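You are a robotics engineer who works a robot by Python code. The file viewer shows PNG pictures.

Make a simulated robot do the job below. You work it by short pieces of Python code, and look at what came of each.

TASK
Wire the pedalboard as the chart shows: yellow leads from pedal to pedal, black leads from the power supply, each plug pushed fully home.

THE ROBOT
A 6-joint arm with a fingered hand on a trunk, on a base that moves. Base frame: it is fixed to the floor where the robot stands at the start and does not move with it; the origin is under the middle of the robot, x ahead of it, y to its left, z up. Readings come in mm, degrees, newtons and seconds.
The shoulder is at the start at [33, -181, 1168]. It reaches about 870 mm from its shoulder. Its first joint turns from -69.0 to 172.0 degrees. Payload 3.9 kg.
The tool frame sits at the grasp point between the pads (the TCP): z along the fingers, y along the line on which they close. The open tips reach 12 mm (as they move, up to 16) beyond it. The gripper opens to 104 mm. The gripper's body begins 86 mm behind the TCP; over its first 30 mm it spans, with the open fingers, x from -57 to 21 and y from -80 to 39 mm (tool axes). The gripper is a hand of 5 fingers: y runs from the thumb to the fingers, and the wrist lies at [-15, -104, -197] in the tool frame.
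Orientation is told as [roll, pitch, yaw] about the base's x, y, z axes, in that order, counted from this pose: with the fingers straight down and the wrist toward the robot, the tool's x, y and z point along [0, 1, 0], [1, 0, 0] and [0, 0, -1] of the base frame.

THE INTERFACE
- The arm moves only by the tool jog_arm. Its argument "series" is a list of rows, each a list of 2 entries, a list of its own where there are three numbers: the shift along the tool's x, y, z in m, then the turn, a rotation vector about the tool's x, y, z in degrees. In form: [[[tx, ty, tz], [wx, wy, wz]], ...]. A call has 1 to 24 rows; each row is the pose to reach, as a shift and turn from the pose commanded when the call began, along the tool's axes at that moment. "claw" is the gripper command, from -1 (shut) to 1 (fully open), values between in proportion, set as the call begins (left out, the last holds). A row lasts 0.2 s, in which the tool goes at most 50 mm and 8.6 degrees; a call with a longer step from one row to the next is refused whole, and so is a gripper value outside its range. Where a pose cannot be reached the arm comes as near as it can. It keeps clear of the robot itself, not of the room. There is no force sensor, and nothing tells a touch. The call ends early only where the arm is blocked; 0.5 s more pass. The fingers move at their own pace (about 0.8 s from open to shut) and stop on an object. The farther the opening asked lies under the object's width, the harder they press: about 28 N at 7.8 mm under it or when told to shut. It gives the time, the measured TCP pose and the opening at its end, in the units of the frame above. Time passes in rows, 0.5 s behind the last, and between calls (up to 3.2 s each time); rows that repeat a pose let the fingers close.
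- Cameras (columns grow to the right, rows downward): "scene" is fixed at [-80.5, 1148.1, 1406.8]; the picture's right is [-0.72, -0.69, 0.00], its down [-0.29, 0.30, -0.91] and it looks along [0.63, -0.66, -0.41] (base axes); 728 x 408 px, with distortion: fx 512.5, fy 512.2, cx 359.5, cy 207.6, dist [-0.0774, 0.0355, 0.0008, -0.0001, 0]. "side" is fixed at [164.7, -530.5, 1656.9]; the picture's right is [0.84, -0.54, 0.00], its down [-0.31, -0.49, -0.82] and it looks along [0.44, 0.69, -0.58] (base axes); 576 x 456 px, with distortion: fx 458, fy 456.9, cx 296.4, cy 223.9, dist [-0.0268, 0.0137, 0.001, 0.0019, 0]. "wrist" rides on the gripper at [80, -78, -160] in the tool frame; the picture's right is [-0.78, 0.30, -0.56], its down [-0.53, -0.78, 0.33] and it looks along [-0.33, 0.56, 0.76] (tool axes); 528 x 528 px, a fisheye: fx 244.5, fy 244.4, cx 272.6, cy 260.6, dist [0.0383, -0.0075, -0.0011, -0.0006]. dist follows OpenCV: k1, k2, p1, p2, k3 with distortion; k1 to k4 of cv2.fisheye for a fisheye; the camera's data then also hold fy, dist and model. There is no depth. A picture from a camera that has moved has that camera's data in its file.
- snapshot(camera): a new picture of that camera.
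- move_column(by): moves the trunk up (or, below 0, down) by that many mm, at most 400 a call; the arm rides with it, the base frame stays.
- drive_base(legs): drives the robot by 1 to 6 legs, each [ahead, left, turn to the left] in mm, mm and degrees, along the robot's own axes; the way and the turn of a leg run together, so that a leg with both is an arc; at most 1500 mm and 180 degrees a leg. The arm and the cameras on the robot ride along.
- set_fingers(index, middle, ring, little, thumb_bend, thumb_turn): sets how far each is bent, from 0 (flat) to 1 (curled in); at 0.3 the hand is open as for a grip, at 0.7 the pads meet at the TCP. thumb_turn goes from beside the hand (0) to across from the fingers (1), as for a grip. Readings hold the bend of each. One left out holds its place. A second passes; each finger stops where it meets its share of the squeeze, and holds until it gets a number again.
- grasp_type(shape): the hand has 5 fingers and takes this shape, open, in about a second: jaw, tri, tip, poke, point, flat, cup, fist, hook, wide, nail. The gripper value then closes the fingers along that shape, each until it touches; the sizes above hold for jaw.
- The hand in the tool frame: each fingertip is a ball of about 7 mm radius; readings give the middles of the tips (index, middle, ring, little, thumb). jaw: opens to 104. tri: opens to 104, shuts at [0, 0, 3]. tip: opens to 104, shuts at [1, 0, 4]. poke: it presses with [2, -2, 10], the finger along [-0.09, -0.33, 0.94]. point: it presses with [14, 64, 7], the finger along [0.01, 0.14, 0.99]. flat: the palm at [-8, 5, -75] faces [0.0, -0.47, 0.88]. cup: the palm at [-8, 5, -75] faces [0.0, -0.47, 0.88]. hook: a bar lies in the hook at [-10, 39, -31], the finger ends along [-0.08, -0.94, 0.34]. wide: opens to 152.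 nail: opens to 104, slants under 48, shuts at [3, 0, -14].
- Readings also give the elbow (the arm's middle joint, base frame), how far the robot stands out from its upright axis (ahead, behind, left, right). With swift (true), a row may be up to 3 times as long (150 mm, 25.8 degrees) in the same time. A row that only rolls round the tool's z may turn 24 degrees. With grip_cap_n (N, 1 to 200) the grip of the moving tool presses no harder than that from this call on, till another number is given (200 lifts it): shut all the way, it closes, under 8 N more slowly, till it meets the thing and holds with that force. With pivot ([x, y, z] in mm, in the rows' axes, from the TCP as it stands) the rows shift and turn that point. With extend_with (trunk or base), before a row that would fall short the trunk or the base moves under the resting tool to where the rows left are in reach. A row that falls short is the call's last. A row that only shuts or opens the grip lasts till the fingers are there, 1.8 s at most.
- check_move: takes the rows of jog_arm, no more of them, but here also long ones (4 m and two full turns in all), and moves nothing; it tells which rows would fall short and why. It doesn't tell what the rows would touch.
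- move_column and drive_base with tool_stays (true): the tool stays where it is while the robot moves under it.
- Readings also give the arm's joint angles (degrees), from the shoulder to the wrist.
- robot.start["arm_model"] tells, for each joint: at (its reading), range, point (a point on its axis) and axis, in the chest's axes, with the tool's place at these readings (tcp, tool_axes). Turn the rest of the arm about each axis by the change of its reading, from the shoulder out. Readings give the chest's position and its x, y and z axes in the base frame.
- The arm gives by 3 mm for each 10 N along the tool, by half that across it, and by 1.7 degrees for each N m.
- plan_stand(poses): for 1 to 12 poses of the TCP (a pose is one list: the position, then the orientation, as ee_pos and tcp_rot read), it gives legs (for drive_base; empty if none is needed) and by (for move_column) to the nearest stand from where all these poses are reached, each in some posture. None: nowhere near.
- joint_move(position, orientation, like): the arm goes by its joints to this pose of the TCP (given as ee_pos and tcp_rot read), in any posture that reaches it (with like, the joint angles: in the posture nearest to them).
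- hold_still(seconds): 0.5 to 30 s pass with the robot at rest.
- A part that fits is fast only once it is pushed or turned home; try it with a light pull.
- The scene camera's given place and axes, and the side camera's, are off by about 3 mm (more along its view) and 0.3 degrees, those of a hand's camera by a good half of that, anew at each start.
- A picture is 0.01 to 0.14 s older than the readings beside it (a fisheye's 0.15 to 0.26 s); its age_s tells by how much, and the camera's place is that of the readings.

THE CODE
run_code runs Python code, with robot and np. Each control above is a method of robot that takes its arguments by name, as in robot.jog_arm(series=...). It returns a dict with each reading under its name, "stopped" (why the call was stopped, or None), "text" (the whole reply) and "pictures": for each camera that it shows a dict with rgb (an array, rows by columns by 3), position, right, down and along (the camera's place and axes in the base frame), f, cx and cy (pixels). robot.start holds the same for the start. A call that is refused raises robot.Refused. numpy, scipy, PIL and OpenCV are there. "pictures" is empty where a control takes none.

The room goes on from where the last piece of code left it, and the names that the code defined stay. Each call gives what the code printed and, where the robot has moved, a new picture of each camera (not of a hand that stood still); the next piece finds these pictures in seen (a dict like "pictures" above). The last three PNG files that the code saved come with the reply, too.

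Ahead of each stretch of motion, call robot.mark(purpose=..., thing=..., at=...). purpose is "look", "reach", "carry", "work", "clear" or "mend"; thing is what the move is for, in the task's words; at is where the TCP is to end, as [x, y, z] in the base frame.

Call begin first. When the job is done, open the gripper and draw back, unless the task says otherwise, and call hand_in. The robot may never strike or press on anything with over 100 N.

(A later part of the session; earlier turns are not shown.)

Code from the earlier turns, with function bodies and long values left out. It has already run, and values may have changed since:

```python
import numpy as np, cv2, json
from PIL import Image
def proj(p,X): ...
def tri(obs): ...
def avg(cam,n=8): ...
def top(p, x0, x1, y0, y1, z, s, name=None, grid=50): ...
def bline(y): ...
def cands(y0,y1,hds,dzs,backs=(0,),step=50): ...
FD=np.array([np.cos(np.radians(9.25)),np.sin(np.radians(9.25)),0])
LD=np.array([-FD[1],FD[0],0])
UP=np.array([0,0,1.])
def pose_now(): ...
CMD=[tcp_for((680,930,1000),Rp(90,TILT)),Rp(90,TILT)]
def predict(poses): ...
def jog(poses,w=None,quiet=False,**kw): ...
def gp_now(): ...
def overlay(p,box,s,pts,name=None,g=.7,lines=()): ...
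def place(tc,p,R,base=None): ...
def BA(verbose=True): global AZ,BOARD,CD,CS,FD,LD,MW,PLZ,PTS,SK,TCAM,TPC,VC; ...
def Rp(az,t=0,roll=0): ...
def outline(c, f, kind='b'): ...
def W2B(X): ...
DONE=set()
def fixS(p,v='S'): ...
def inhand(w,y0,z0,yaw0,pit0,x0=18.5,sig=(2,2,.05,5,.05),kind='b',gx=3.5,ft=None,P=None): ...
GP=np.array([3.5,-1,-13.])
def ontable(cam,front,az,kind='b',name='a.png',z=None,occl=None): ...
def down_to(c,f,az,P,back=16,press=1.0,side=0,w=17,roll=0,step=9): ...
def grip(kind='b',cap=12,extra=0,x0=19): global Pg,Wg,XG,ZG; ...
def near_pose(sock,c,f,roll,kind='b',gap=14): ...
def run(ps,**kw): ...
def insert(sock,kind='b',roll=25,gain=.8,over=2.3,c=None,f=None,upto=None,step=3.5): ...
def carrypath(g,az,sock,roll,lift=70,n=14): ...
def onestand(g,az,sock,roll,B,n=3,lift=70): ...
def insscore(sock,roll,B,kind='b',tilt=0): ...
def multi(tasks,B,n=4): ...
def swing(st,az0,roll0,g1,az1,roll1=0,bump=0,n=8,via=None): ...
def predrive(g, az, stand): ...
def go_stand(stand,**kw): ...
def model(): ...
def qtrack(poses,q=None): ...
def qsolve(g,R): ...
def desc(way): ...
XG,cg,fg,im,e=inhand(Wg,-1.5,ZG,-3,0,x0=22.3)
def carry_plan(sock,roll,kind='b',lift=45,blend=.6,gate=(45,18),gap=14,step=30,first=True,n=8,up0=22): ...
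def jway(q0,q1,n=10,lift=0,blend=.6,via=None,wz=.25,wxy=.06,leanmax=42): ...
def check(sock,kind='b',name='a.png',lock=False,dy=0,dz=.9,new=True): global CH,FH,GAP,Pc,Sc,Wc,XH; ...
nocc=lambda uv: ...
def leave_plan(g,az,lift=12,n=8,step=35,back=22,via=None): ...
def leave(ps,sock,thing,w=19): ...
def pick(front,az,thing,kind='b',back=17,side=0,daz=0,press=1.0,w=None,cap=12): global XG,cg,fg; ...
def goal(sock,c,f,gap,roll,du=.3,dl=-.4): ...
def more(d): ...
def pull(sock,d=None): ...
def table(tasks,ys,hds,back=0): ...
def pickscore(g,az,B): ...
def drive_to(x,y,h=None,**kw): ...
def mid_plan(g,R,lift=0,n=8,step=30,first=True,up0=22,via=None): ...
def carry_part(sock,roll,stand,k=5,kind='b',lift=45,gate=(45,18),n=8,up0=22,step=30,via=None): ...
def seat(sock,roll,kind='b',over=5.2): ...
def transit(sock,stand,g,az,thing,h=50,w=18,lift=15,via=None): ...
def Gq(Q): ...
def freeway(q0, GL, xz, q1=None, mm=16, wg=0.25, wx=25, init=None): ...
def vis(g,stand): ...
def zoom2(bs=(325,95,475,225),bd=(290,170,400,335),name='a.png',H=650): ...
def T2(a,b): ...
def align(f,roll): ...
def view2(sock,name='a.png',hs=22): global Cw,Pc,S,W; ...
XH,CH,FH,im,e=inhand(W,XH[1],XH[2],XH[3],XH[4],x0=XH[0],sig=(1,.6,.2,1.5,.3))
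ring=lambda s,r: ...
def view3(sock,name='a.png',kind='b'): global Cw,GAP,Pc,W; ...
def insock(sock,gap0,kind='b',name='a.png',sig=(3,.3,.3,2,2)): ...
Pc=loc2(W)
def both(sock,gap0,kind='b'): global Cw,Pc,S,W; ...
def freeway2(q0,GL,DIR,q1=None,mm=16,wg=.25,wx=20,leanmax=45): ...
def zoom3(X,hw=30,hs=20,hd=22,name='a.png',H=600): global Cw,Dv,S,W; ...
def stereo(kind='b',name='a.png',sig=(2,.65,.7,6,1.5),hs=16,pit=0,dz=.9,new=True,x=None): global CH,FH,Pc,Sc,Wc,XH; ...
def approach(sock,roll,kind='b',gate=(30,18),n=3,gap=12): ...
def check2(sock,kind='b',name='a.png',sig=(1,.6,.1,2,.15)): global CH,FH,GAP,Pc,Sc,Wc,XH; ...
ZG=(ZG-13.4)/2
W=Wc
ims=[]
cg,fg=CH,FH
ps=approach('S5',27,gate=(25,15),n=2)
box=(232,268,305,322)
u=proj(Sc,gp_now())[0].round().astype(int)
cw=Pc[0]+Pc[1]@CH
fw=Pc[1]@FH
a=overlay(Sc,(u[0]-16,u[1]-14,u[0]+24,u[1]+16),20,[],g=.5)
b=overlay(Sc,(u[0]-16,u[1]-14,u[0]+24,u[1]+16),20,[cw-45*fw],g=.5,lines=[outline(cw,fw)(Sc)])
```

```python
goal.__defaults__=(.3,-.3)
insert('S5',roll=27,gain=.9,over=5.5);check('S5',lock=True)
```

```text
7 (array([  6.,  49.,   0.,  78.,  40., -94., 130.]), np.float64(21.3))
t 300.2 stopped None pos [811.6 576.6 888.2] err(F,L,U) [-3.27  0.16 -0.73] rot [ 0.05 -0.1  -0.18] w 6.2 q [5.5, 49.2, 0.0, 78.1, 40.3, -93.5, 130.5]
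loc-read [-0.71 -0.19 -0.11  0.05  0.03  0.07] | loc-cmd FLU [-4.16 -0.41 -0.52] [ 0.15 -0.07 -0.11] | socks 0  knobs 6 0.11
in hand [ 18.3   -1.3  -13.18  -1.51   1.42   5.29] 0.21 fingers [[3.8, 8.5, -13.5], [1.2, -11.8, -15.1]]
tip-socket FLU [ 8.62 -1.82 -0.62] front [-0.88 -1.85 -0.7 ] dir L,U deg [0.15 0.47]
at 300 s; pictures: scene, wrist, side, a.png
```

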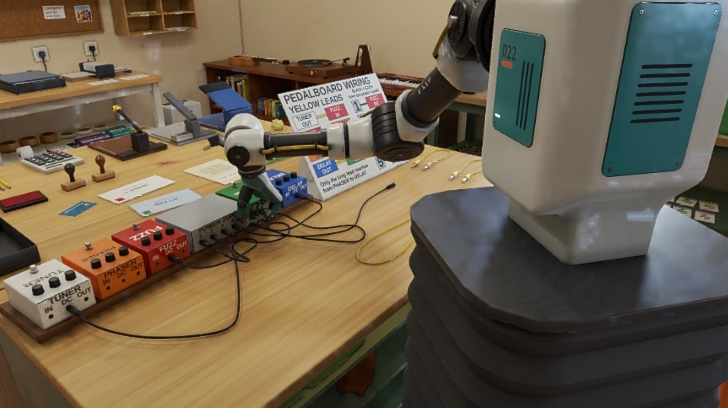

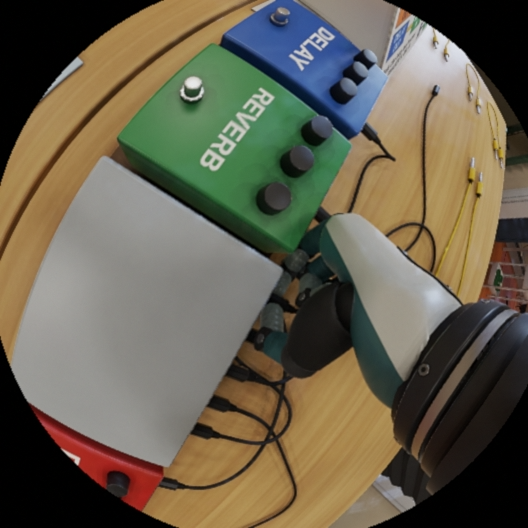

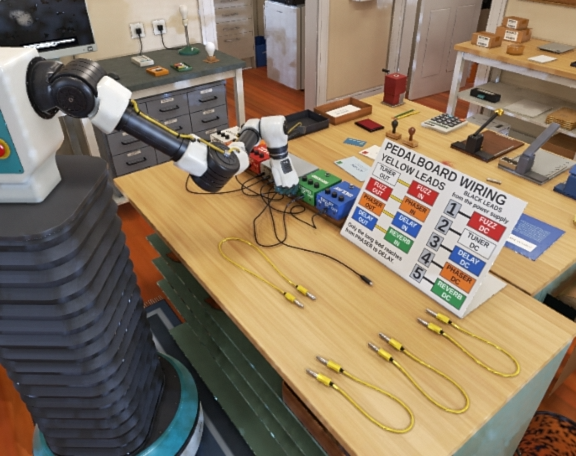

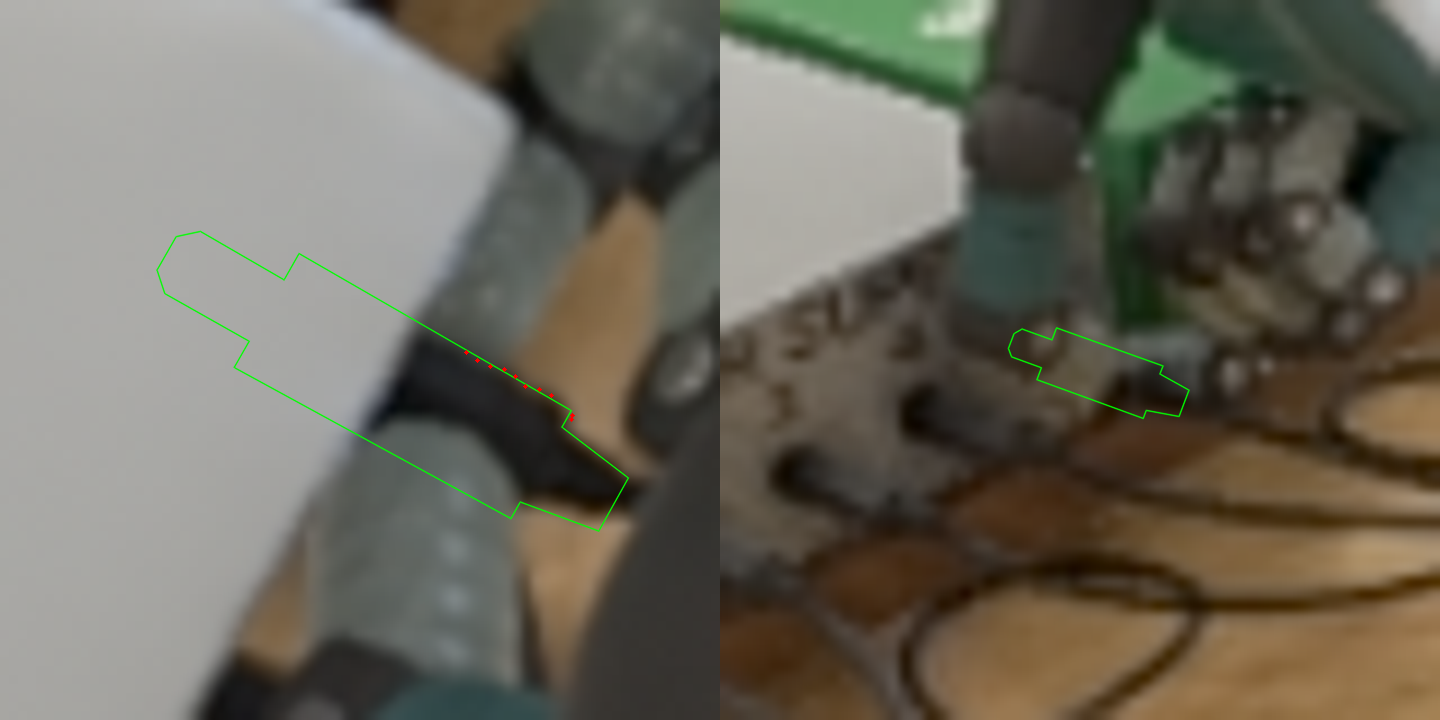

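```python
p0=CMD[0].copy();jog([(p0+(FD*2.6+LD*1.0+UP*.4)*s,CMD[1]) for s in (.55,1,1)]);check('S5',lock=True,name='b.png')
if GAP<.7: pull('S5',-(Pc[0]-CMD[0])@FD+2.5);check('S5',lock=True)
```

```text
t 301.1 stopped None pos [811.6 576.9 888.1] err(F,L,U) [-5.83 -0.54 -1.23] rot [-0.05 -0.11 -0.18] w 6.2 q [6.4, 48.7, 0.0, 77.2, 39.7, -93.7, 129.9]
loc-read [-0.16 -0.15  0.05 -0.03  0.01 -0.02] | loc-cmd FLU [-5.24 -0.71 -0.6 ] [ 0.   -0.08 -0.2 ] | socks 0  knobs 5 0.14
in hand [ 20.92  -1.41 -13.18  -0.89   1.41   5.27] 0.13 fingers [[3.8, 8.5, -13.5], [1.2, -11.8, -15.1]]
tip-socket FLU [12.76 -1.3  -0.35] front [ 3.26 -1.21 -0.38] dir L,U deg [-0.5   0.18]
t 302.4 stopped None pos [809.3 578.1 890.6] err(F,L,U) [-0.16  1.01  1.27] rot [-0.03 -0.29 -0.17] w 6.3 q [4.6, 49.6, 0.0, 79.6, 40.8, -93.6, 131.5]
loc-read [ 0.11 -0.37 -1.    0.03  0.02  0.1 ] | loc-cmd FLU [0.28 0.14 0.26] [ 0.07 -0.21 -0.06] | socks 0  knobs 6 0.13
in hand [ 18.99  -1.74 -13.18  -0.49   1.41   5.25] 0.14 fingers [[3.8, 8.5, -13.5], [3.7, -11.7, -15.0]]
tip-socket FLU [ 8.59 -0.23  0.64] front [-0.91 -0.11  0.61] dir L,U deg [-0.71  0.14]
at 302 s; pictures: scene, wrist, side, b.png, a.png
```

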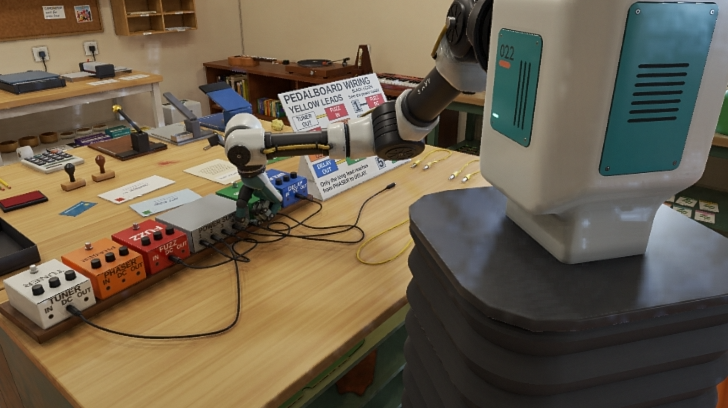

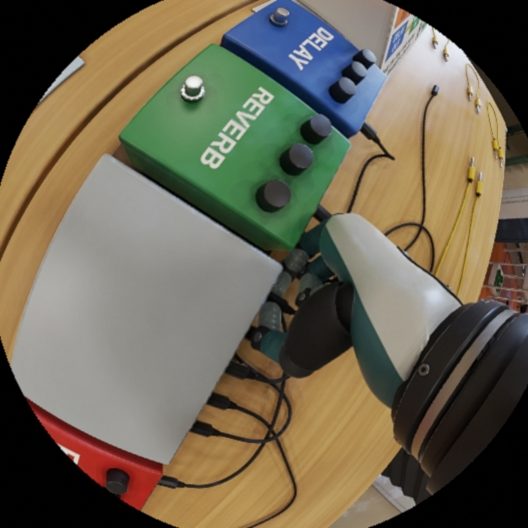

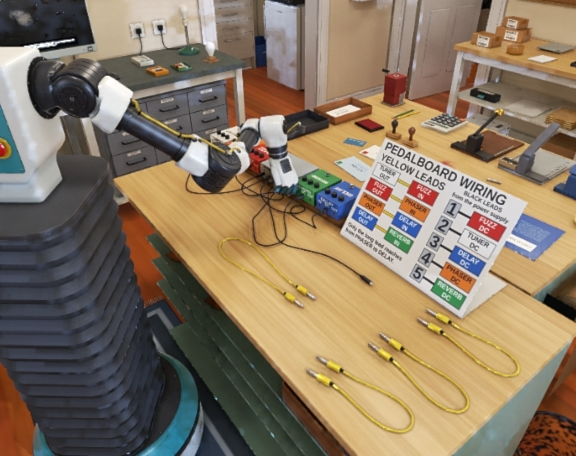

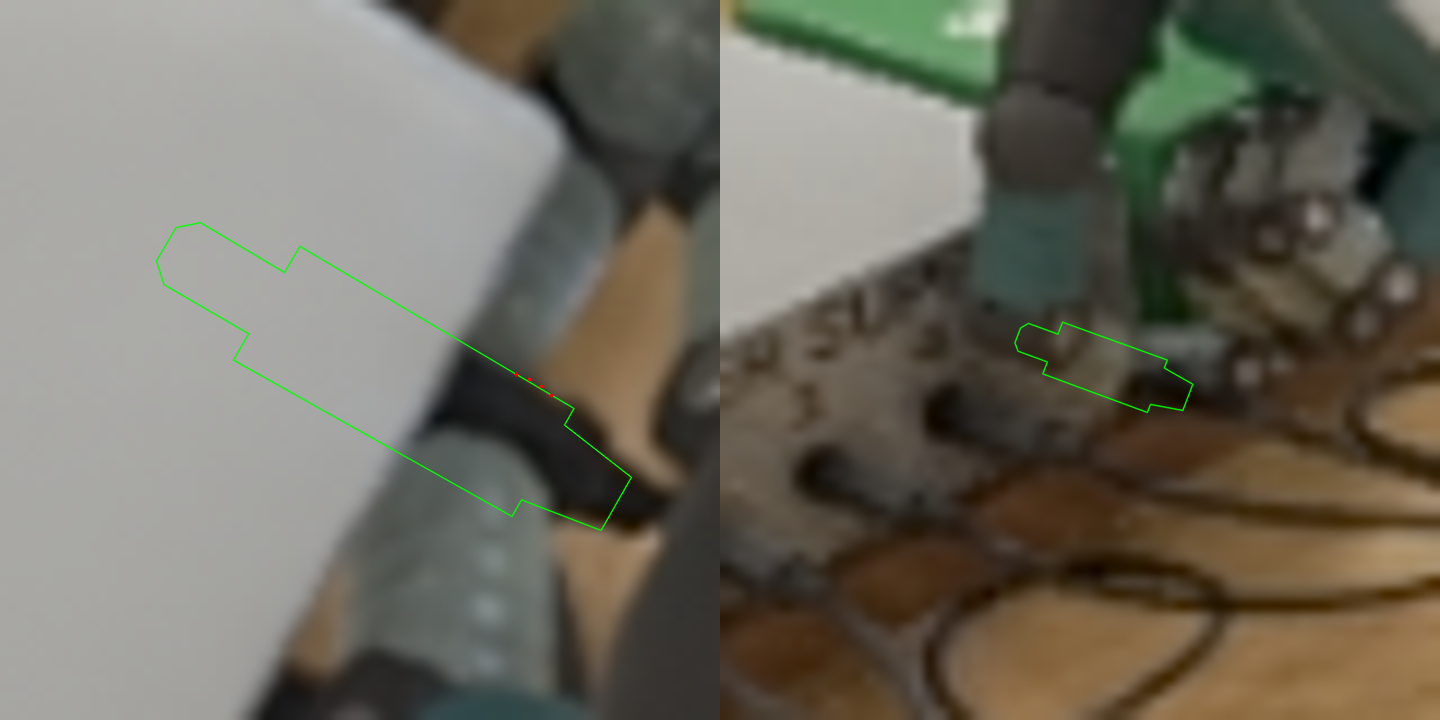

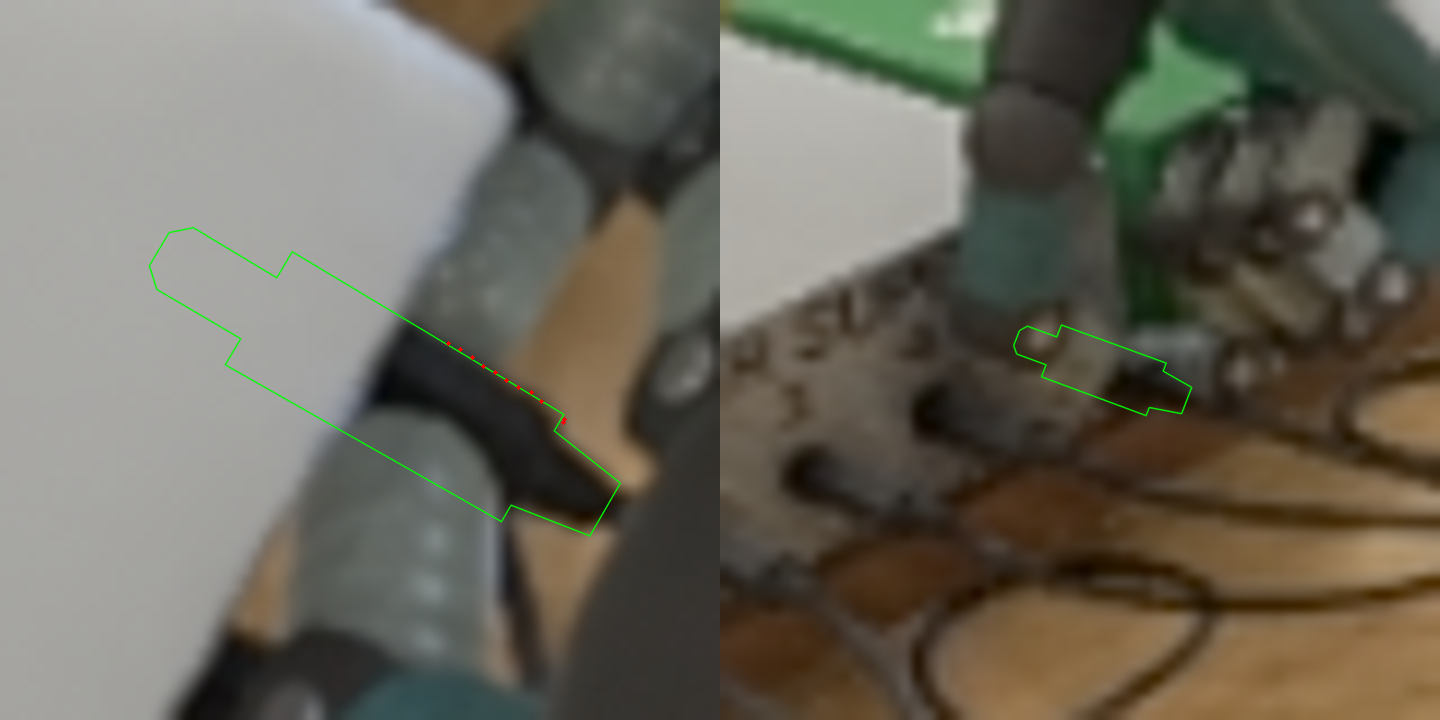

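```python
DONE.add('S5')
Dv=fixS(avg('side',6),'D');c,f,az=ontable(Dv,(784.5,101.7),275,occl=nocc,name='b.png');top(Dv,520,900,60,900,864,1.8,'a.png',grid=50)
for az_ in (275,269): multi([((783,119,PLZ),az_)],cands(150,350,(58,61,64,67,70),(170,),(0,),25),4)
```

```text
on table [784.5  101.84 275.64   5.62] 0.08
[168. 175.  70. 170.] [15.] [[-8, 61, 0, 58, 90, -99, -147]]
[164. 225.  67. 170.] [14.] [[-6, 61, 0, 55, 87, -101, -153]]
[170. 150.  70. 170.] [14.] [[-3, 59, 0, 59, 87, -101, -145]]
[166. 200.  70. 170.] [13.] [[-11, 63, 0, 57, 93, -97, -150]]
[170. 150.  70. 170.] [16.] [[-5, 60, 0, 58, 91, -98, -141]]
[166. 200.  67. 170.] [15.] [[-4, 60, 0, 55, 88, -100, -146]]
[168. 175.  70. 170.] [14.] [[-9, 62, 0, 57, 94, -97, -144]]
[164. 225.  67. 170.] [14.] [[-6, 61, 0, 53, 90, -99, -150]]
at 302 s; pictures: b.png, a.png
```

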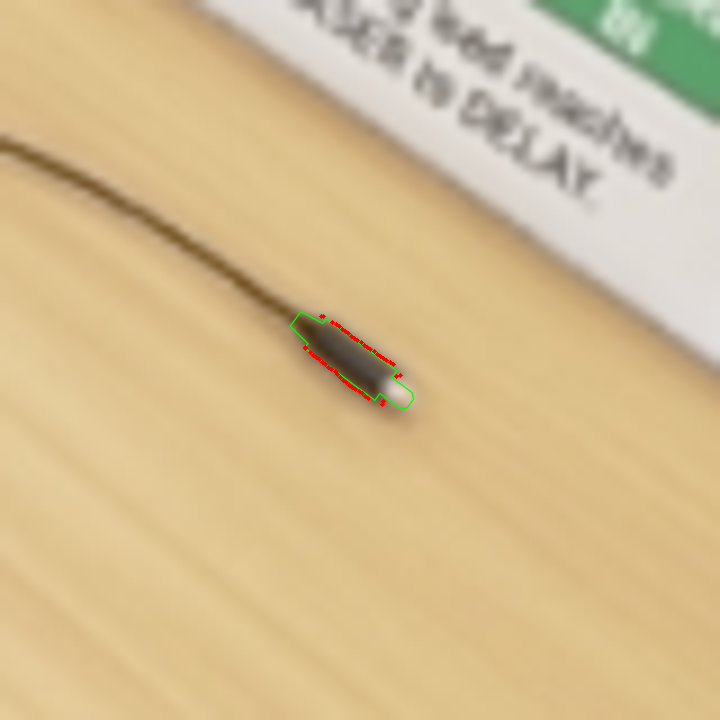

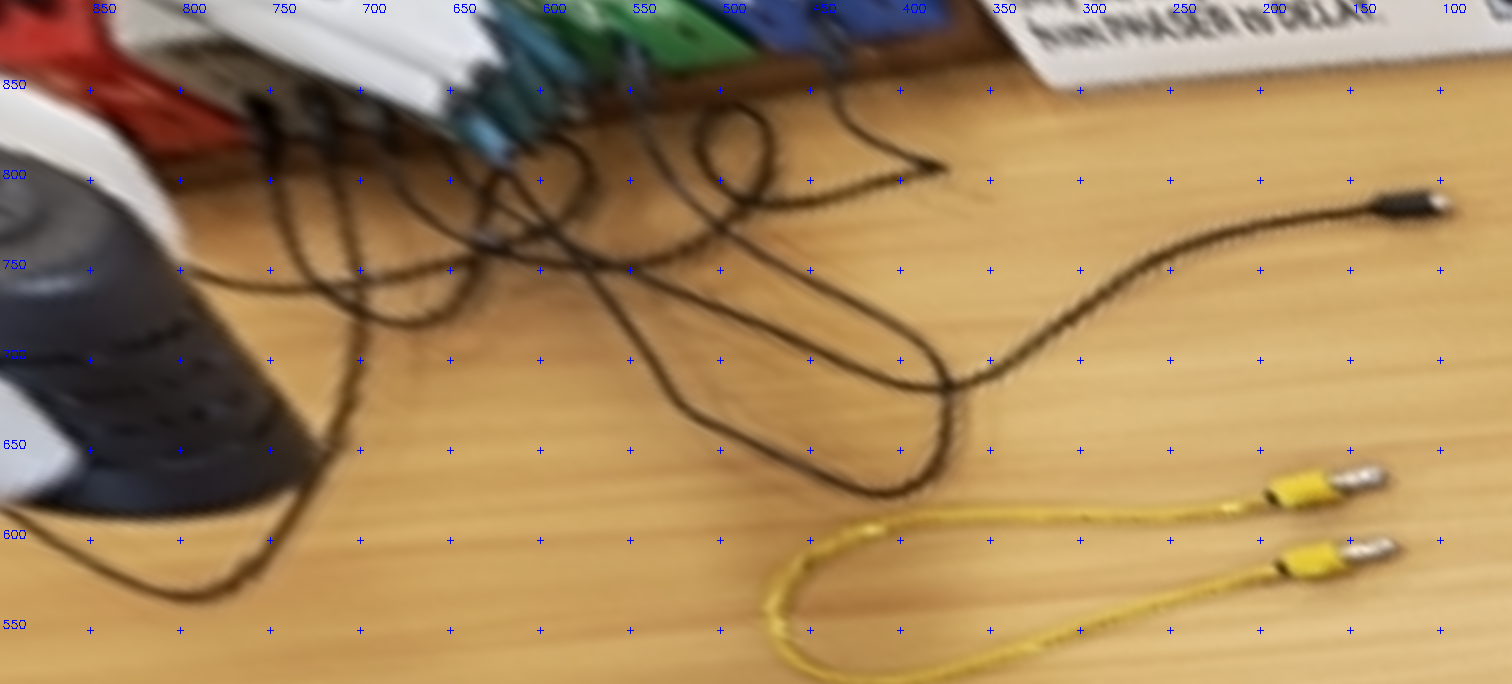

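```python
S=fixS(avg('scene',4))
CH4=[]
for a,b in [((278.5,94),(385.5,138)),((375,73),(528,202.5)),((323,201),(341,233)),((411,159),(461,318))]:
    X,e=tri([(S,np.array(a,float)),(Dv,np.array(b,float))]);print(X,e);CH4.append(X)
CH4=np.array(CH4);cm=CH4.mean(0);nC=np.linalg.svd(CH4-cm)[2][2];nC*=-np.sign(nC[0]);print(nC,np.degrees(np.arcsin(nC[2])))
for az_,roll in ((275,0),(269,0),(275,10)):
    R=Rp(az_,0,roll);p=np.array([783,119,PLZ])-R@GP
    print(az_,roll,[round((p+R@np.array(t)-cm)@nC) for t in ((-15,-104,-197),(80,-78,-160),(21,-80,-116),(0,-68,-60),(3,-47,-20))])
```

```text
[ 998.97  324.38 1125.53] [array([-0.03, -0.04]), array([0.02, 0.09])]
[1036.48  -93.24 1124.39] [array([-0.11, -0.17]), array([-0.06,  0.34])]
[852.98 312.37 862.44] [array([-0.6 , -0.81]), array([-0.34,  0.87])]
[ 886.51 -106.52  865.1 ] [array([0.06, 0.13]), array([ 0.14, -0.11])]
[-0.87 -0.07  0.49] 29.62278237396984
275 0 [77, 81, 58, 41, 39]
269 0 [76, 88, 60, 41, 39]
275 10 [114, 110, 80, 54, 45]
at 302 s; pictures: none, as the robot has not moved
```

```python
transit('supply outlet 5',(bline(215),215,67.5),(782,119,PLZ),273,'other plug of the fourth black lead',h=58,lift=30)
```

```text
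[721.23 389.24 924.98] 262.2
   [782. 551. 946.] FLU [-52. -76.  44.] az 41 lean 30 xz -0.09
   [775. 534. 955.] FLU [-61. -92.  53.] az 74 lean 37 xz -0.12
   [767. 512. 961.] FLU [ -72. -113.   59.] az 107 lean 42 xz -0.04
   [761. 488. 962.] FLU [ -82. -136.   60.] az 139 lean 43 xz 0.1
   [754. 456. 957.] FLU [ -94. -166.   56.] az 171 lean 41 xz 0.25
   [747. 427. 949.] FLU [-105. -193.   47.] az 204 lean 33 xz 0.33
   [737. 404. 937.] FLU [-119. -214.   35.] az 236 lean 19 xz 0.26
   [721. 389. 925.] FLU [-137. -227.   23.] az 262 lean 0 xz 0.0
40 (array([ -22.,   76.,    0.,   67.,  108.,  -94., -145.]), np.float64(13.0)) 13.432474608954987
16 (array([ -23.,   77.,    0.,   68.,  110.,  -93., -144.]), np.float64(12.4))
t 312.4 stopped None pos [719.9 392.5 911. ] err(F,L,U) [-0.86 -0.21 -0.98] rot [ 0.18 -0.13  0.2 ] w 18.5 q [-24.6, 77.9, 0.0, 68.3, 111.4, -92.0, -144.7]
{'time': 316.1, 'stopped': None, 'ee_pos': [775.7, 114.2, 909.8], 'tcp_rot': [-0.3, 0.2, -177.1], 'width': 18.5, 'joint angles': [-24.7, 77.9, 0.0, 68.4, 111.5, -91.9, -144.6], 'robot x, y, heading': [156.1, 207.3, 67.3]}
cmd-read [-1.25 -0.53  0.73]
[775.6  110.19 923.52]
loc-read [0. 0. 0. 0. 0. 0.] | loc-cmd FLU [ 0.91  0.78 -0.2 ] [ 0.11 -0.12  0.04] | socks 0  knobs 0
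at 316 s; pictures: scene, wrist, side, a.png
```

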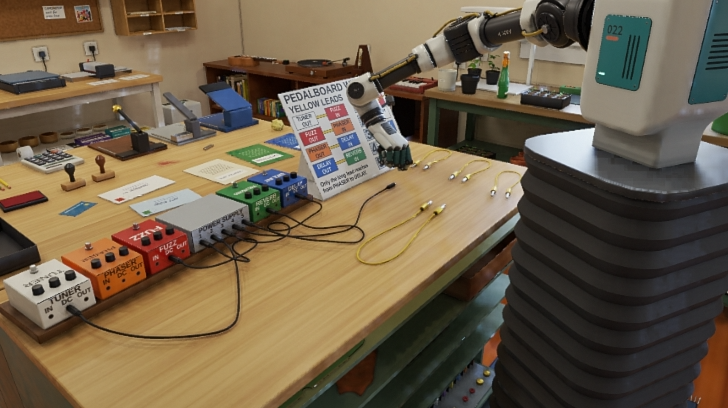

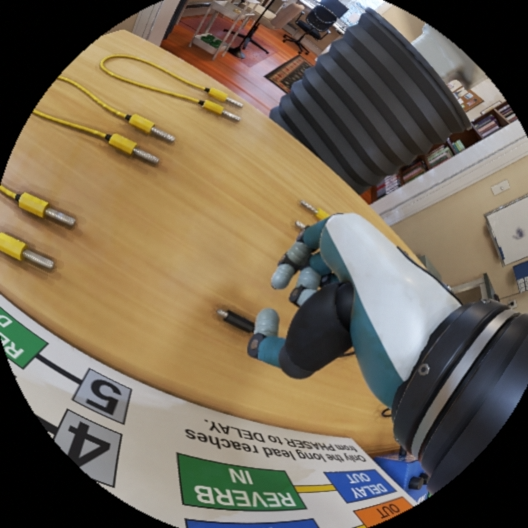

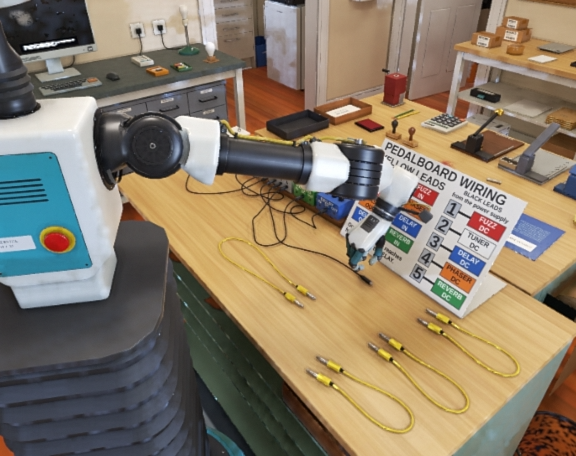

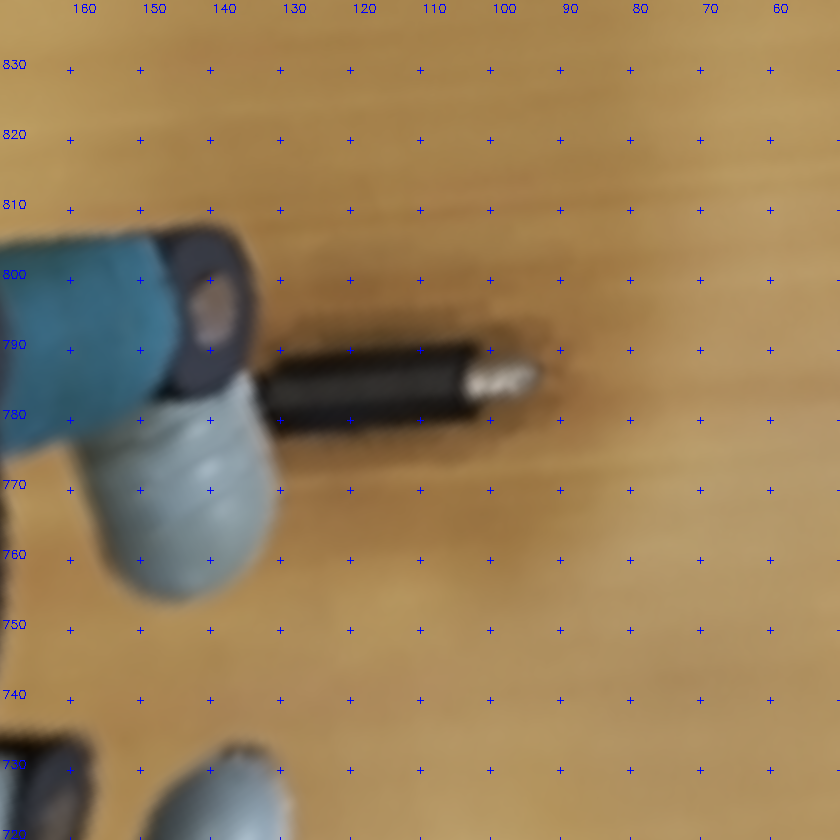

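```python
S=fixS(avg('scene',4));Dv=fixS(avg('side',4),'D');p,R=pose_now();wc=p+R@np.array([-15,-104,-197.]);print(wc,(wc-cm)@nC)
th=np.linspace(0,2*np.pi,40)[:,None];o=[]
for cam in (S,Dv):
    v=wc-cam['position'];v/=np.linalg.norm(v);e1=np.cross(v,UP);e1/=np.linalg.norm(e1);e2=np.cross(v,e1);u=proj(cam,wc)[0].round().astype(int)
    o.append(overlay(cam,(u[0]-50,u[1]-50,u[0]+50,u[1]+50),7,[wc,wc-nC*77],lines=[wc+r*(np.cos(th)*e1+np.sin(th)*e2) for r in (50,75)]))
Image.fromarray(np.hstack(o)).save('a.png')
```

```text
[ 878.17  133.38 1107.24] 110.83241769263356
at 316 s; pictures: a.png
```

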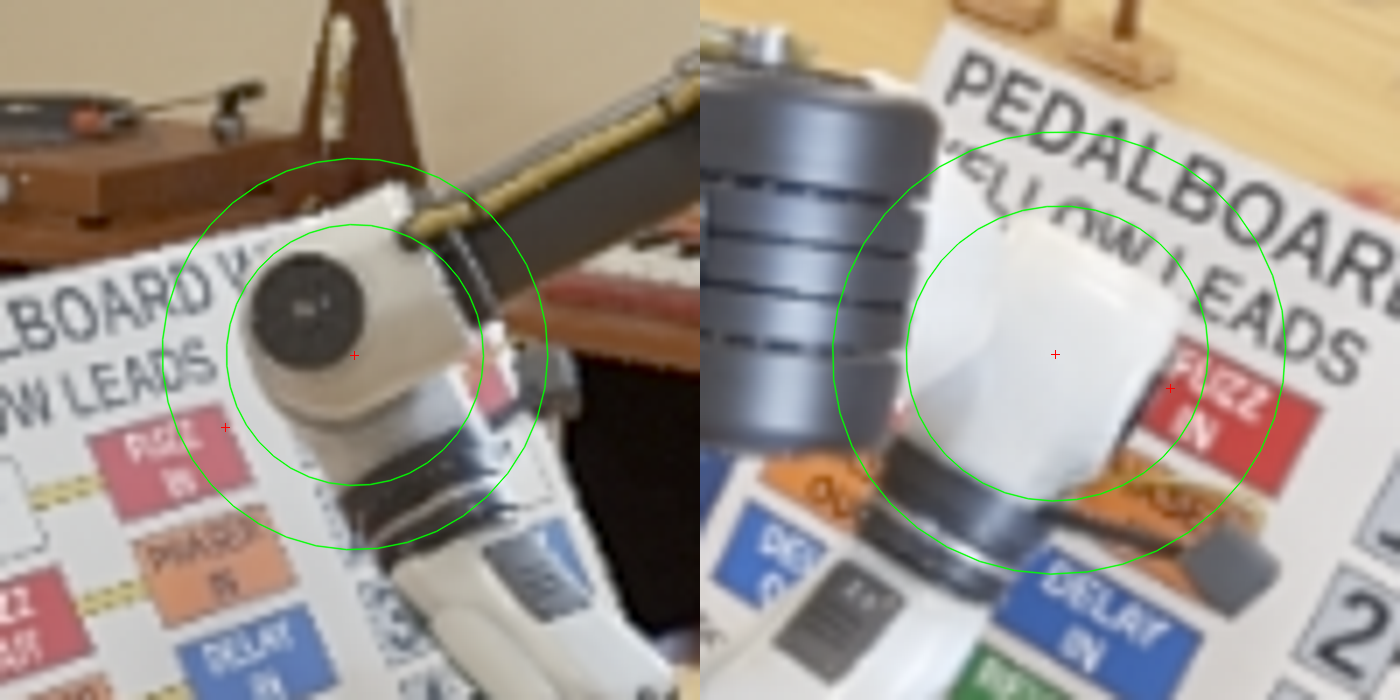

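```python
pick((785.3,102.5),275,'other plug of the fourth black lead',back=17.5,daz=-1.5);ZG=(ZG-13.4)/2;print(XG,ZG)
multi([('P_dc',27)],cands(750,950,(50,53,56,60,64,67),(170,),(0,),25),8)
```

```text
on table [785.64 102.67 274.83   5.46] 0.06
7 (array([  -1.,   60.,    0.,   53.,   84., -104., -150.]), np.float64(11.1))
t 317.9 stopped None pos [783.  122.7 853.8] err(F,L,U) [ 0.82 -0.06 -0.  ] rot [ 0.2  -0.01  0.02] w 16.9 q [-0.6, 59.7, 0.0, 52.2, 83.7, -103.7, -150.5]
before closing [ 20.36  -1.01 -13.    -1.22   0.     5.49] [783.  122.7 853.8]
t 319.4 stopped None pos [783.1 122.7 854. ] err(F,L,U) [ 0.91 -0.07  0.2 ] rot [ 0.21 -0.11  0.02] w 5.7 q [-0.6, 59.7, 0.0, 52.3, 83.7, -103.7, -150.5]
[[4.5, 8.9, -13.0], [2.1, -12.4, -16.1]]
loc-read [0. 0. 0. 0. 0. 0.] | loc-cmd FLU [ 0.85 -0.97  1.02] [ 0.18 -0.16 -0.07] | socks 0  knobs 0 
in hand [ 20.99  -0.88 -12.16  -6.43   0.     5.51] 0.07
[ 20.99  -0.88 -12.16  -6.43   0.     5.51] -12.779379447673374
[100. 950.  50. 170.] [21.] [[7, 46, 0, 80, 38, -94, 123]]
[107. 875.  56. 170.] [19.] [[5, 46, 0, 83, 38, -96, 131]]
[102. 925.  53. 170.] [19.] [[4, 48, 0, 82, 41, -93, 128]]
[104. 900.  53. 170.] [19.] [[8, 44, 0, 81, 36, -96, 127]]
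[102. 925.  50. 170.] [18.] [[10, 42, 0, 79, 33, -97, 123]]
[111. 825.  60. 170.] [18.] [[6, 45, 0, 83, 38, -97, 135]]
[109. 850.  60. 170.] [17.] [[1, 50, 0, 85, 43, -94, 137]]
[104. 900.  56. 170.] [16.] [[1, 50, 0, 84, 43, -92, 132]]
at 319 s; pictures: scene, wrist, side, b.png, a.png
```

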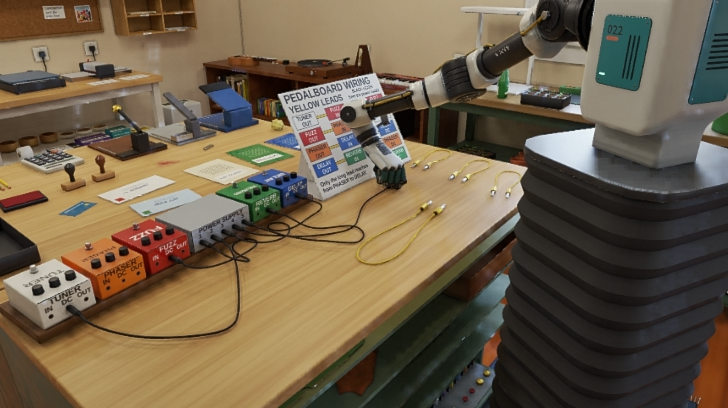

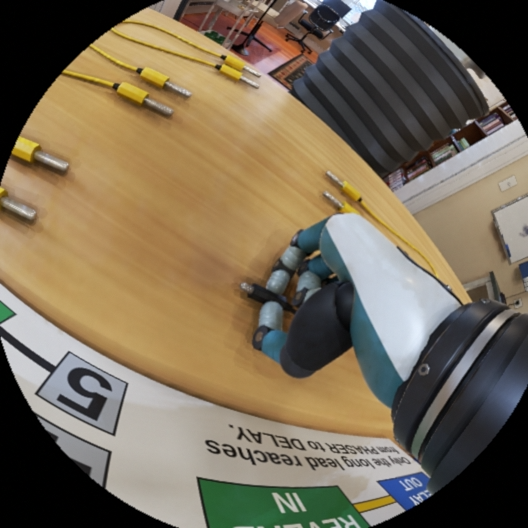

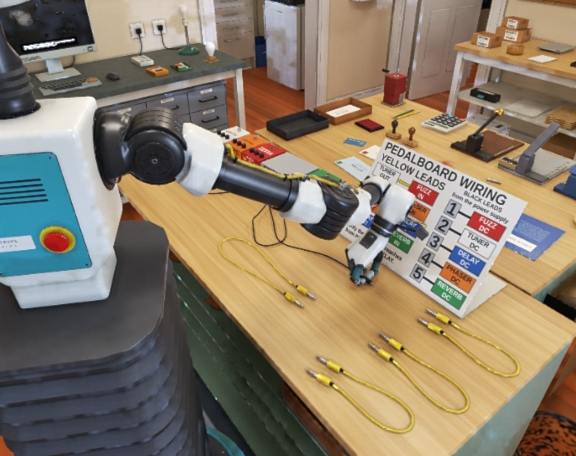

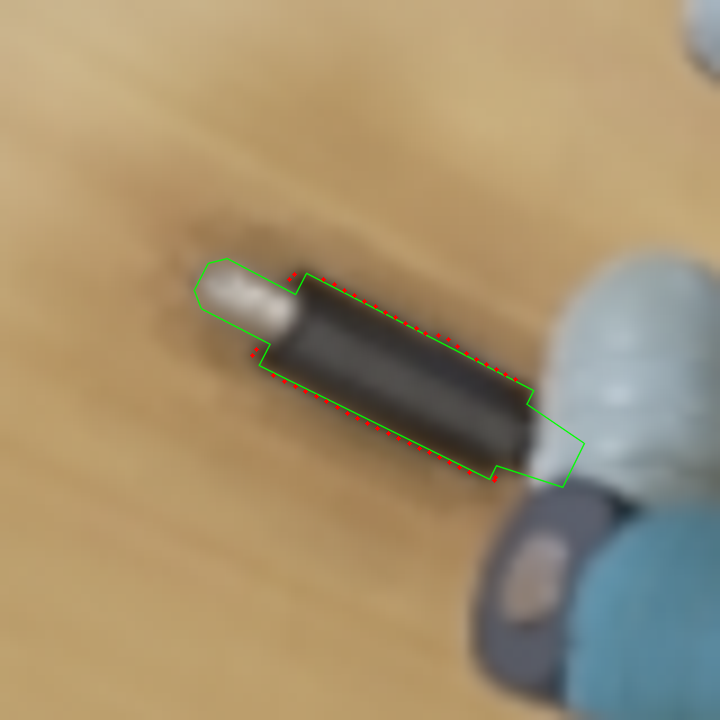

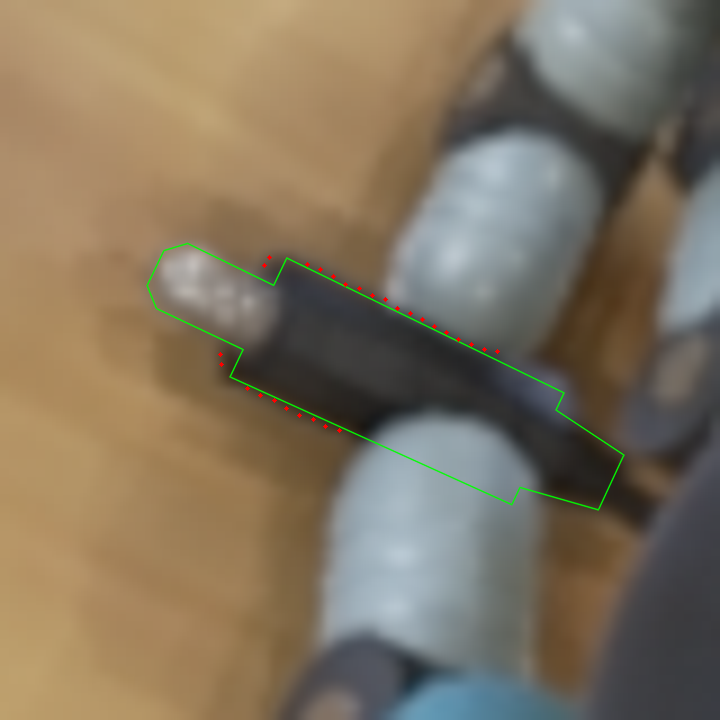

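```python
SB=(bline(875),875,56)
ps=carry_part('P_dc',25,SB,k=7,lift=85,gate=(60,30))
HP=np.array([(-15,-104,-197),(80,-78,-160),(21,-80,-116),(0,-68,-60),(10,50,-80),(6,45,-31),(-45,45,-70),(35,0,-13)],float);HR=np.array([50,28,8,10,14,11,12,5])
def chartclear(ps):
    o=[]
    for p,R in ps:
        X=p+HP@R.T;d=(X-cm)@nC-HR;d[(X[:,1]>325+HR)|(X[:,1]<-107-HR)|(X[:,2]>1128+HR)]=999;o.append(int(d.min()))
    return o
print(chartclear(ps))
```

```text
[-14.86  61.64   0.   110.14  56.84 -97.62 160.07] 11.92572271782717
   [799. 146. 925.] FLU [-100. -479.   23.] az 248 lean 20 xz 0.28
   [801. 180. 958.] FLU [ -93. -447.   57.] az 217 lean 35 xz 0.34
   [792. 218. 983.] FLU [ -95. -407.   81.] az 185 lean 43 xz 0.22
   [780. 254. 996.] FLU [-101. -370.   95.] az 154 lean 44 xz 0.05
   [766. 277. 994.] FLU [-111. -345.   93.] az 121 lean 43 xz -0.11
   [753. 294. 980.] FLU [-121. -326.   78.] az 86 lean 37 xz -0.18
   [740. 304. 957.] FLU [-132. -314.   56.] az 51 lean 29 xz -0.15
   [723. 302. 933.] FLU [-149. -313.   31.] az 15 lean 25 xz -0.05
32 (array([-12.,  67.,   0., 106.,  61., -96., 121.]), np.float64(11.6))
after drive [698.62 855.52 957.3 ] [-84.49 237.07  55.66]
[29, 32, 36, 39, 45, 50, 54, 60, 67, 74, 80, 78, 71, 66, 62, 58, 55, 54, 53, 53, 55, 58, 63, 67, 69, 69, 71, 73, 76, 81, 88, 91]
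at 319 s; pictures: none, as the robot has not moved
```

```python
gn,Rn_=near_pose('P_dc',cg,fg,25);robot.mark(purpose='carry',thing='fourth black lead to PHASER DC',at=[float(v) for v in gn-Rn_@GP])
run(ps);go_stand(SB);stereo(hs=18)
```

```text
32 (array([-12.,  67.,   0., 106.,  61., -96., 121.]), np.float64(11.6))
t 327.3 stopped None pos [733.1 303.5 946.3] err(F,L,U) [ 0.2  -0.01  0.28] rot [ 0.13 -0.1   0.15] w 5.7 q [-10.8, 65.0, 0.0, 105.0, 59.5, -97.4, 119.5]
{'time': 332.0, 'stopped': None, 'ee_pos': [689.3, 859.7, 947.1], 'tcp_rot': [-9.6, 27.7, -54.6], 'width': 5.7, 'joint angles': [-10.7, 64.7, 0.0, 105.0, 59.3, -97.6, 119.4], 'robot x, y, heading': [106.3, 871.3, 56.9]}
cmd-read [ 0.6   0.69 -0.36]
loc-read [-0.65  0.68 -0.4   0.17 -0.16 -0.05] | loc-cmd FLU [-0.77 -0.42  0.61] [ 0.18 -0.17 -0.26] | socks 0  knobs 9 0.16
in hand [ 22.11  -1.73 -12.29  -1.62   0.63   5.39] 0.08 fingers [[4.5, 8.9, -13.0], [4.2, -12.7, -16.1]]
box (np.int64(119), np.int64(250), np.int64(155), np.int64(286)) 1 mm deeper moves the tip by [5.54 8.18]
at 332 s; pictures: scene, wrist, side, a.png
```

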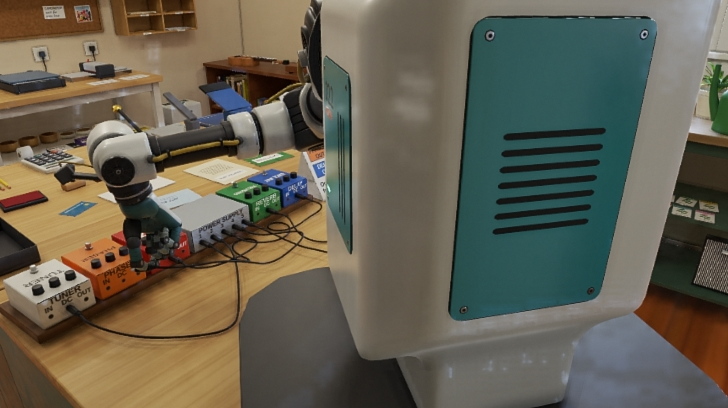

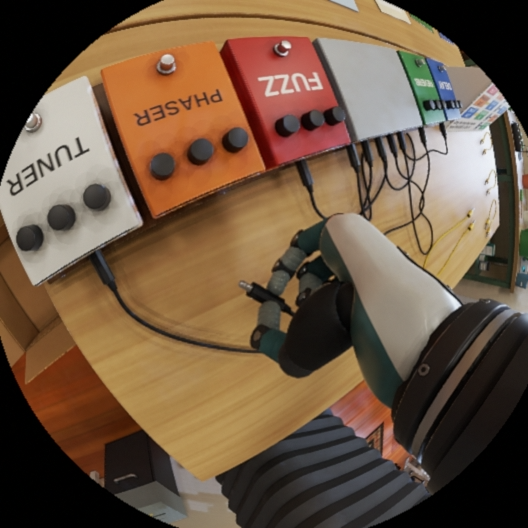

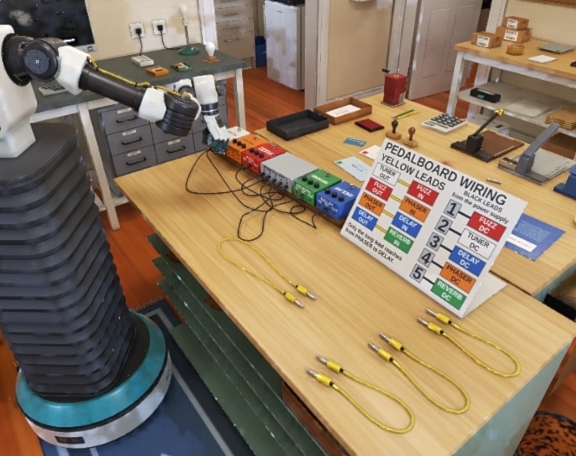

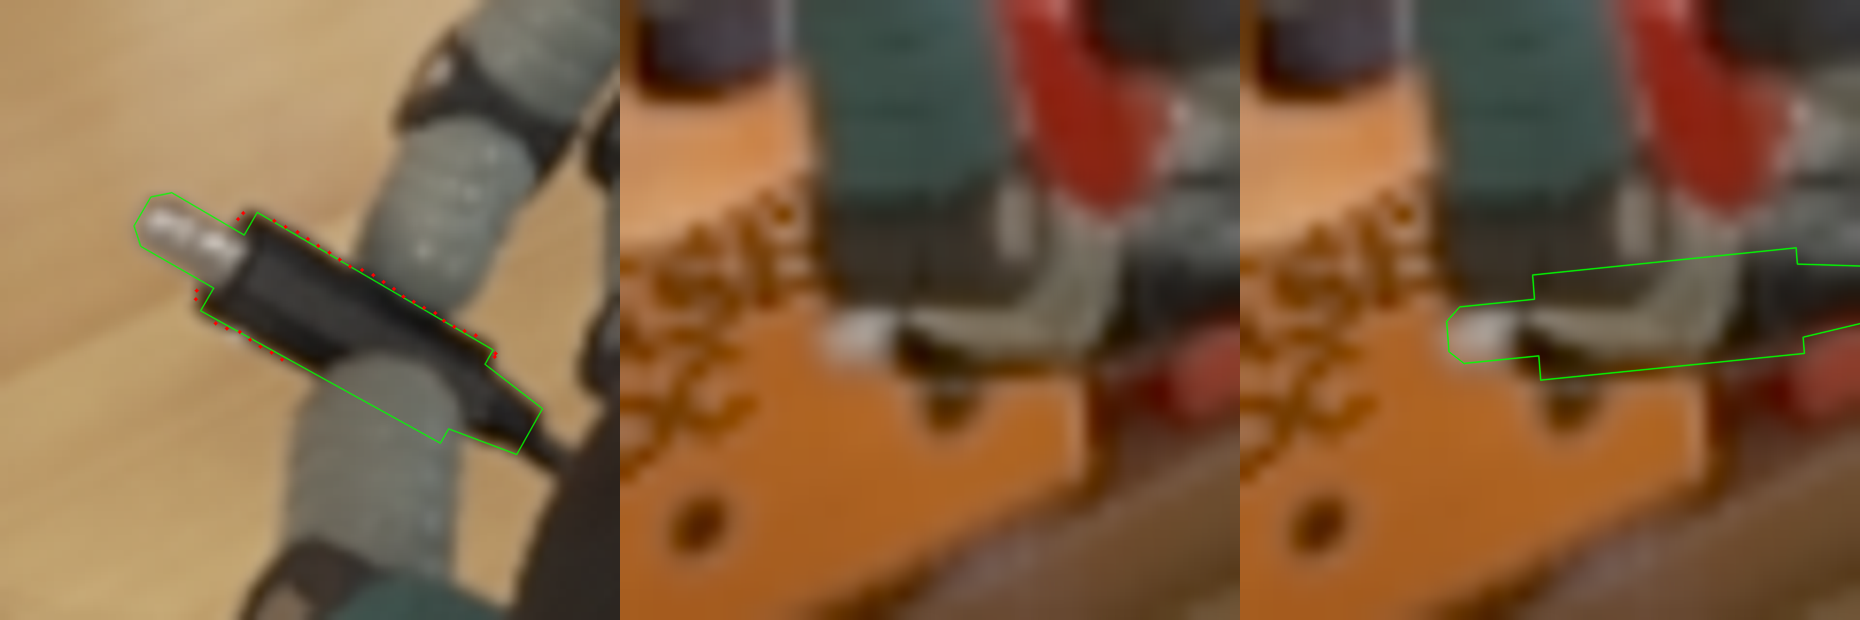

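```python
cg,fg=CH,FH
ps=approach('P_dc',25,gate=(25,15),n=2);assert predict(ps)[1]>5
robot.mark(purpose='carry',thing='fourth black lead to PHASER DC',at=[float(v) for v in ps[-1][0]]);run(ps);check2('P_dc')
```

```text
[710. 861. 938.] FLU [-73. 241.  36.] az 24 lean 26 xz -0.07
   [718. 863. 917.] FLU [-65. 241.  15.] az 8 lean 25 xz -0.0
   [742. 867. 902.] FLU [-40. 241.   0.] az 8 lean 25 xz -0.0
(array([   1.,   47.,    0.,   90.,   39., -100.,  138.]), np.float64(15.1)) [(array([  7.49,  44.71,   0.  ,  81.95,  35.45, -99.84, 132.41]), np.float64(15.161778272065277))]
7 (array([   1.,   47.,    0.,   90.,   39., -100.,  138.]), np.float64(15.1))
t 333.9 stopped None pos [737.3 870.2 889.7] err(F,L,U) [-0.96 -0.39  0.05] rot [ 0.14 -0.18 -0.38] w 5.7 q [0.3, 47.3, 0.0, 90.4, 39.2, -99.4, 138.8]
loc-read [ 0.28  0.41  0.33 -0.08  0.07  0.17] | loc-cmd FLU [ 0.05 -0.04  0.33] [ 0.15 -0.11 -0.2 ] | socks 0  knobs 9 0.17
in hand [ 22.04  -1.71 -12.3   -2.52   0.64   5.48] 0.07 fingers [[4.5, 8.9, -13.0], [4.2, -12.7, -16.1]]
tip-socket FLU [-11.53   0.2    0.45] front [-21.03   0.09   0.36] dir L,U deg [0.62 0.51]
at 334 s; pictures: scene, wrist, side, a.png
```

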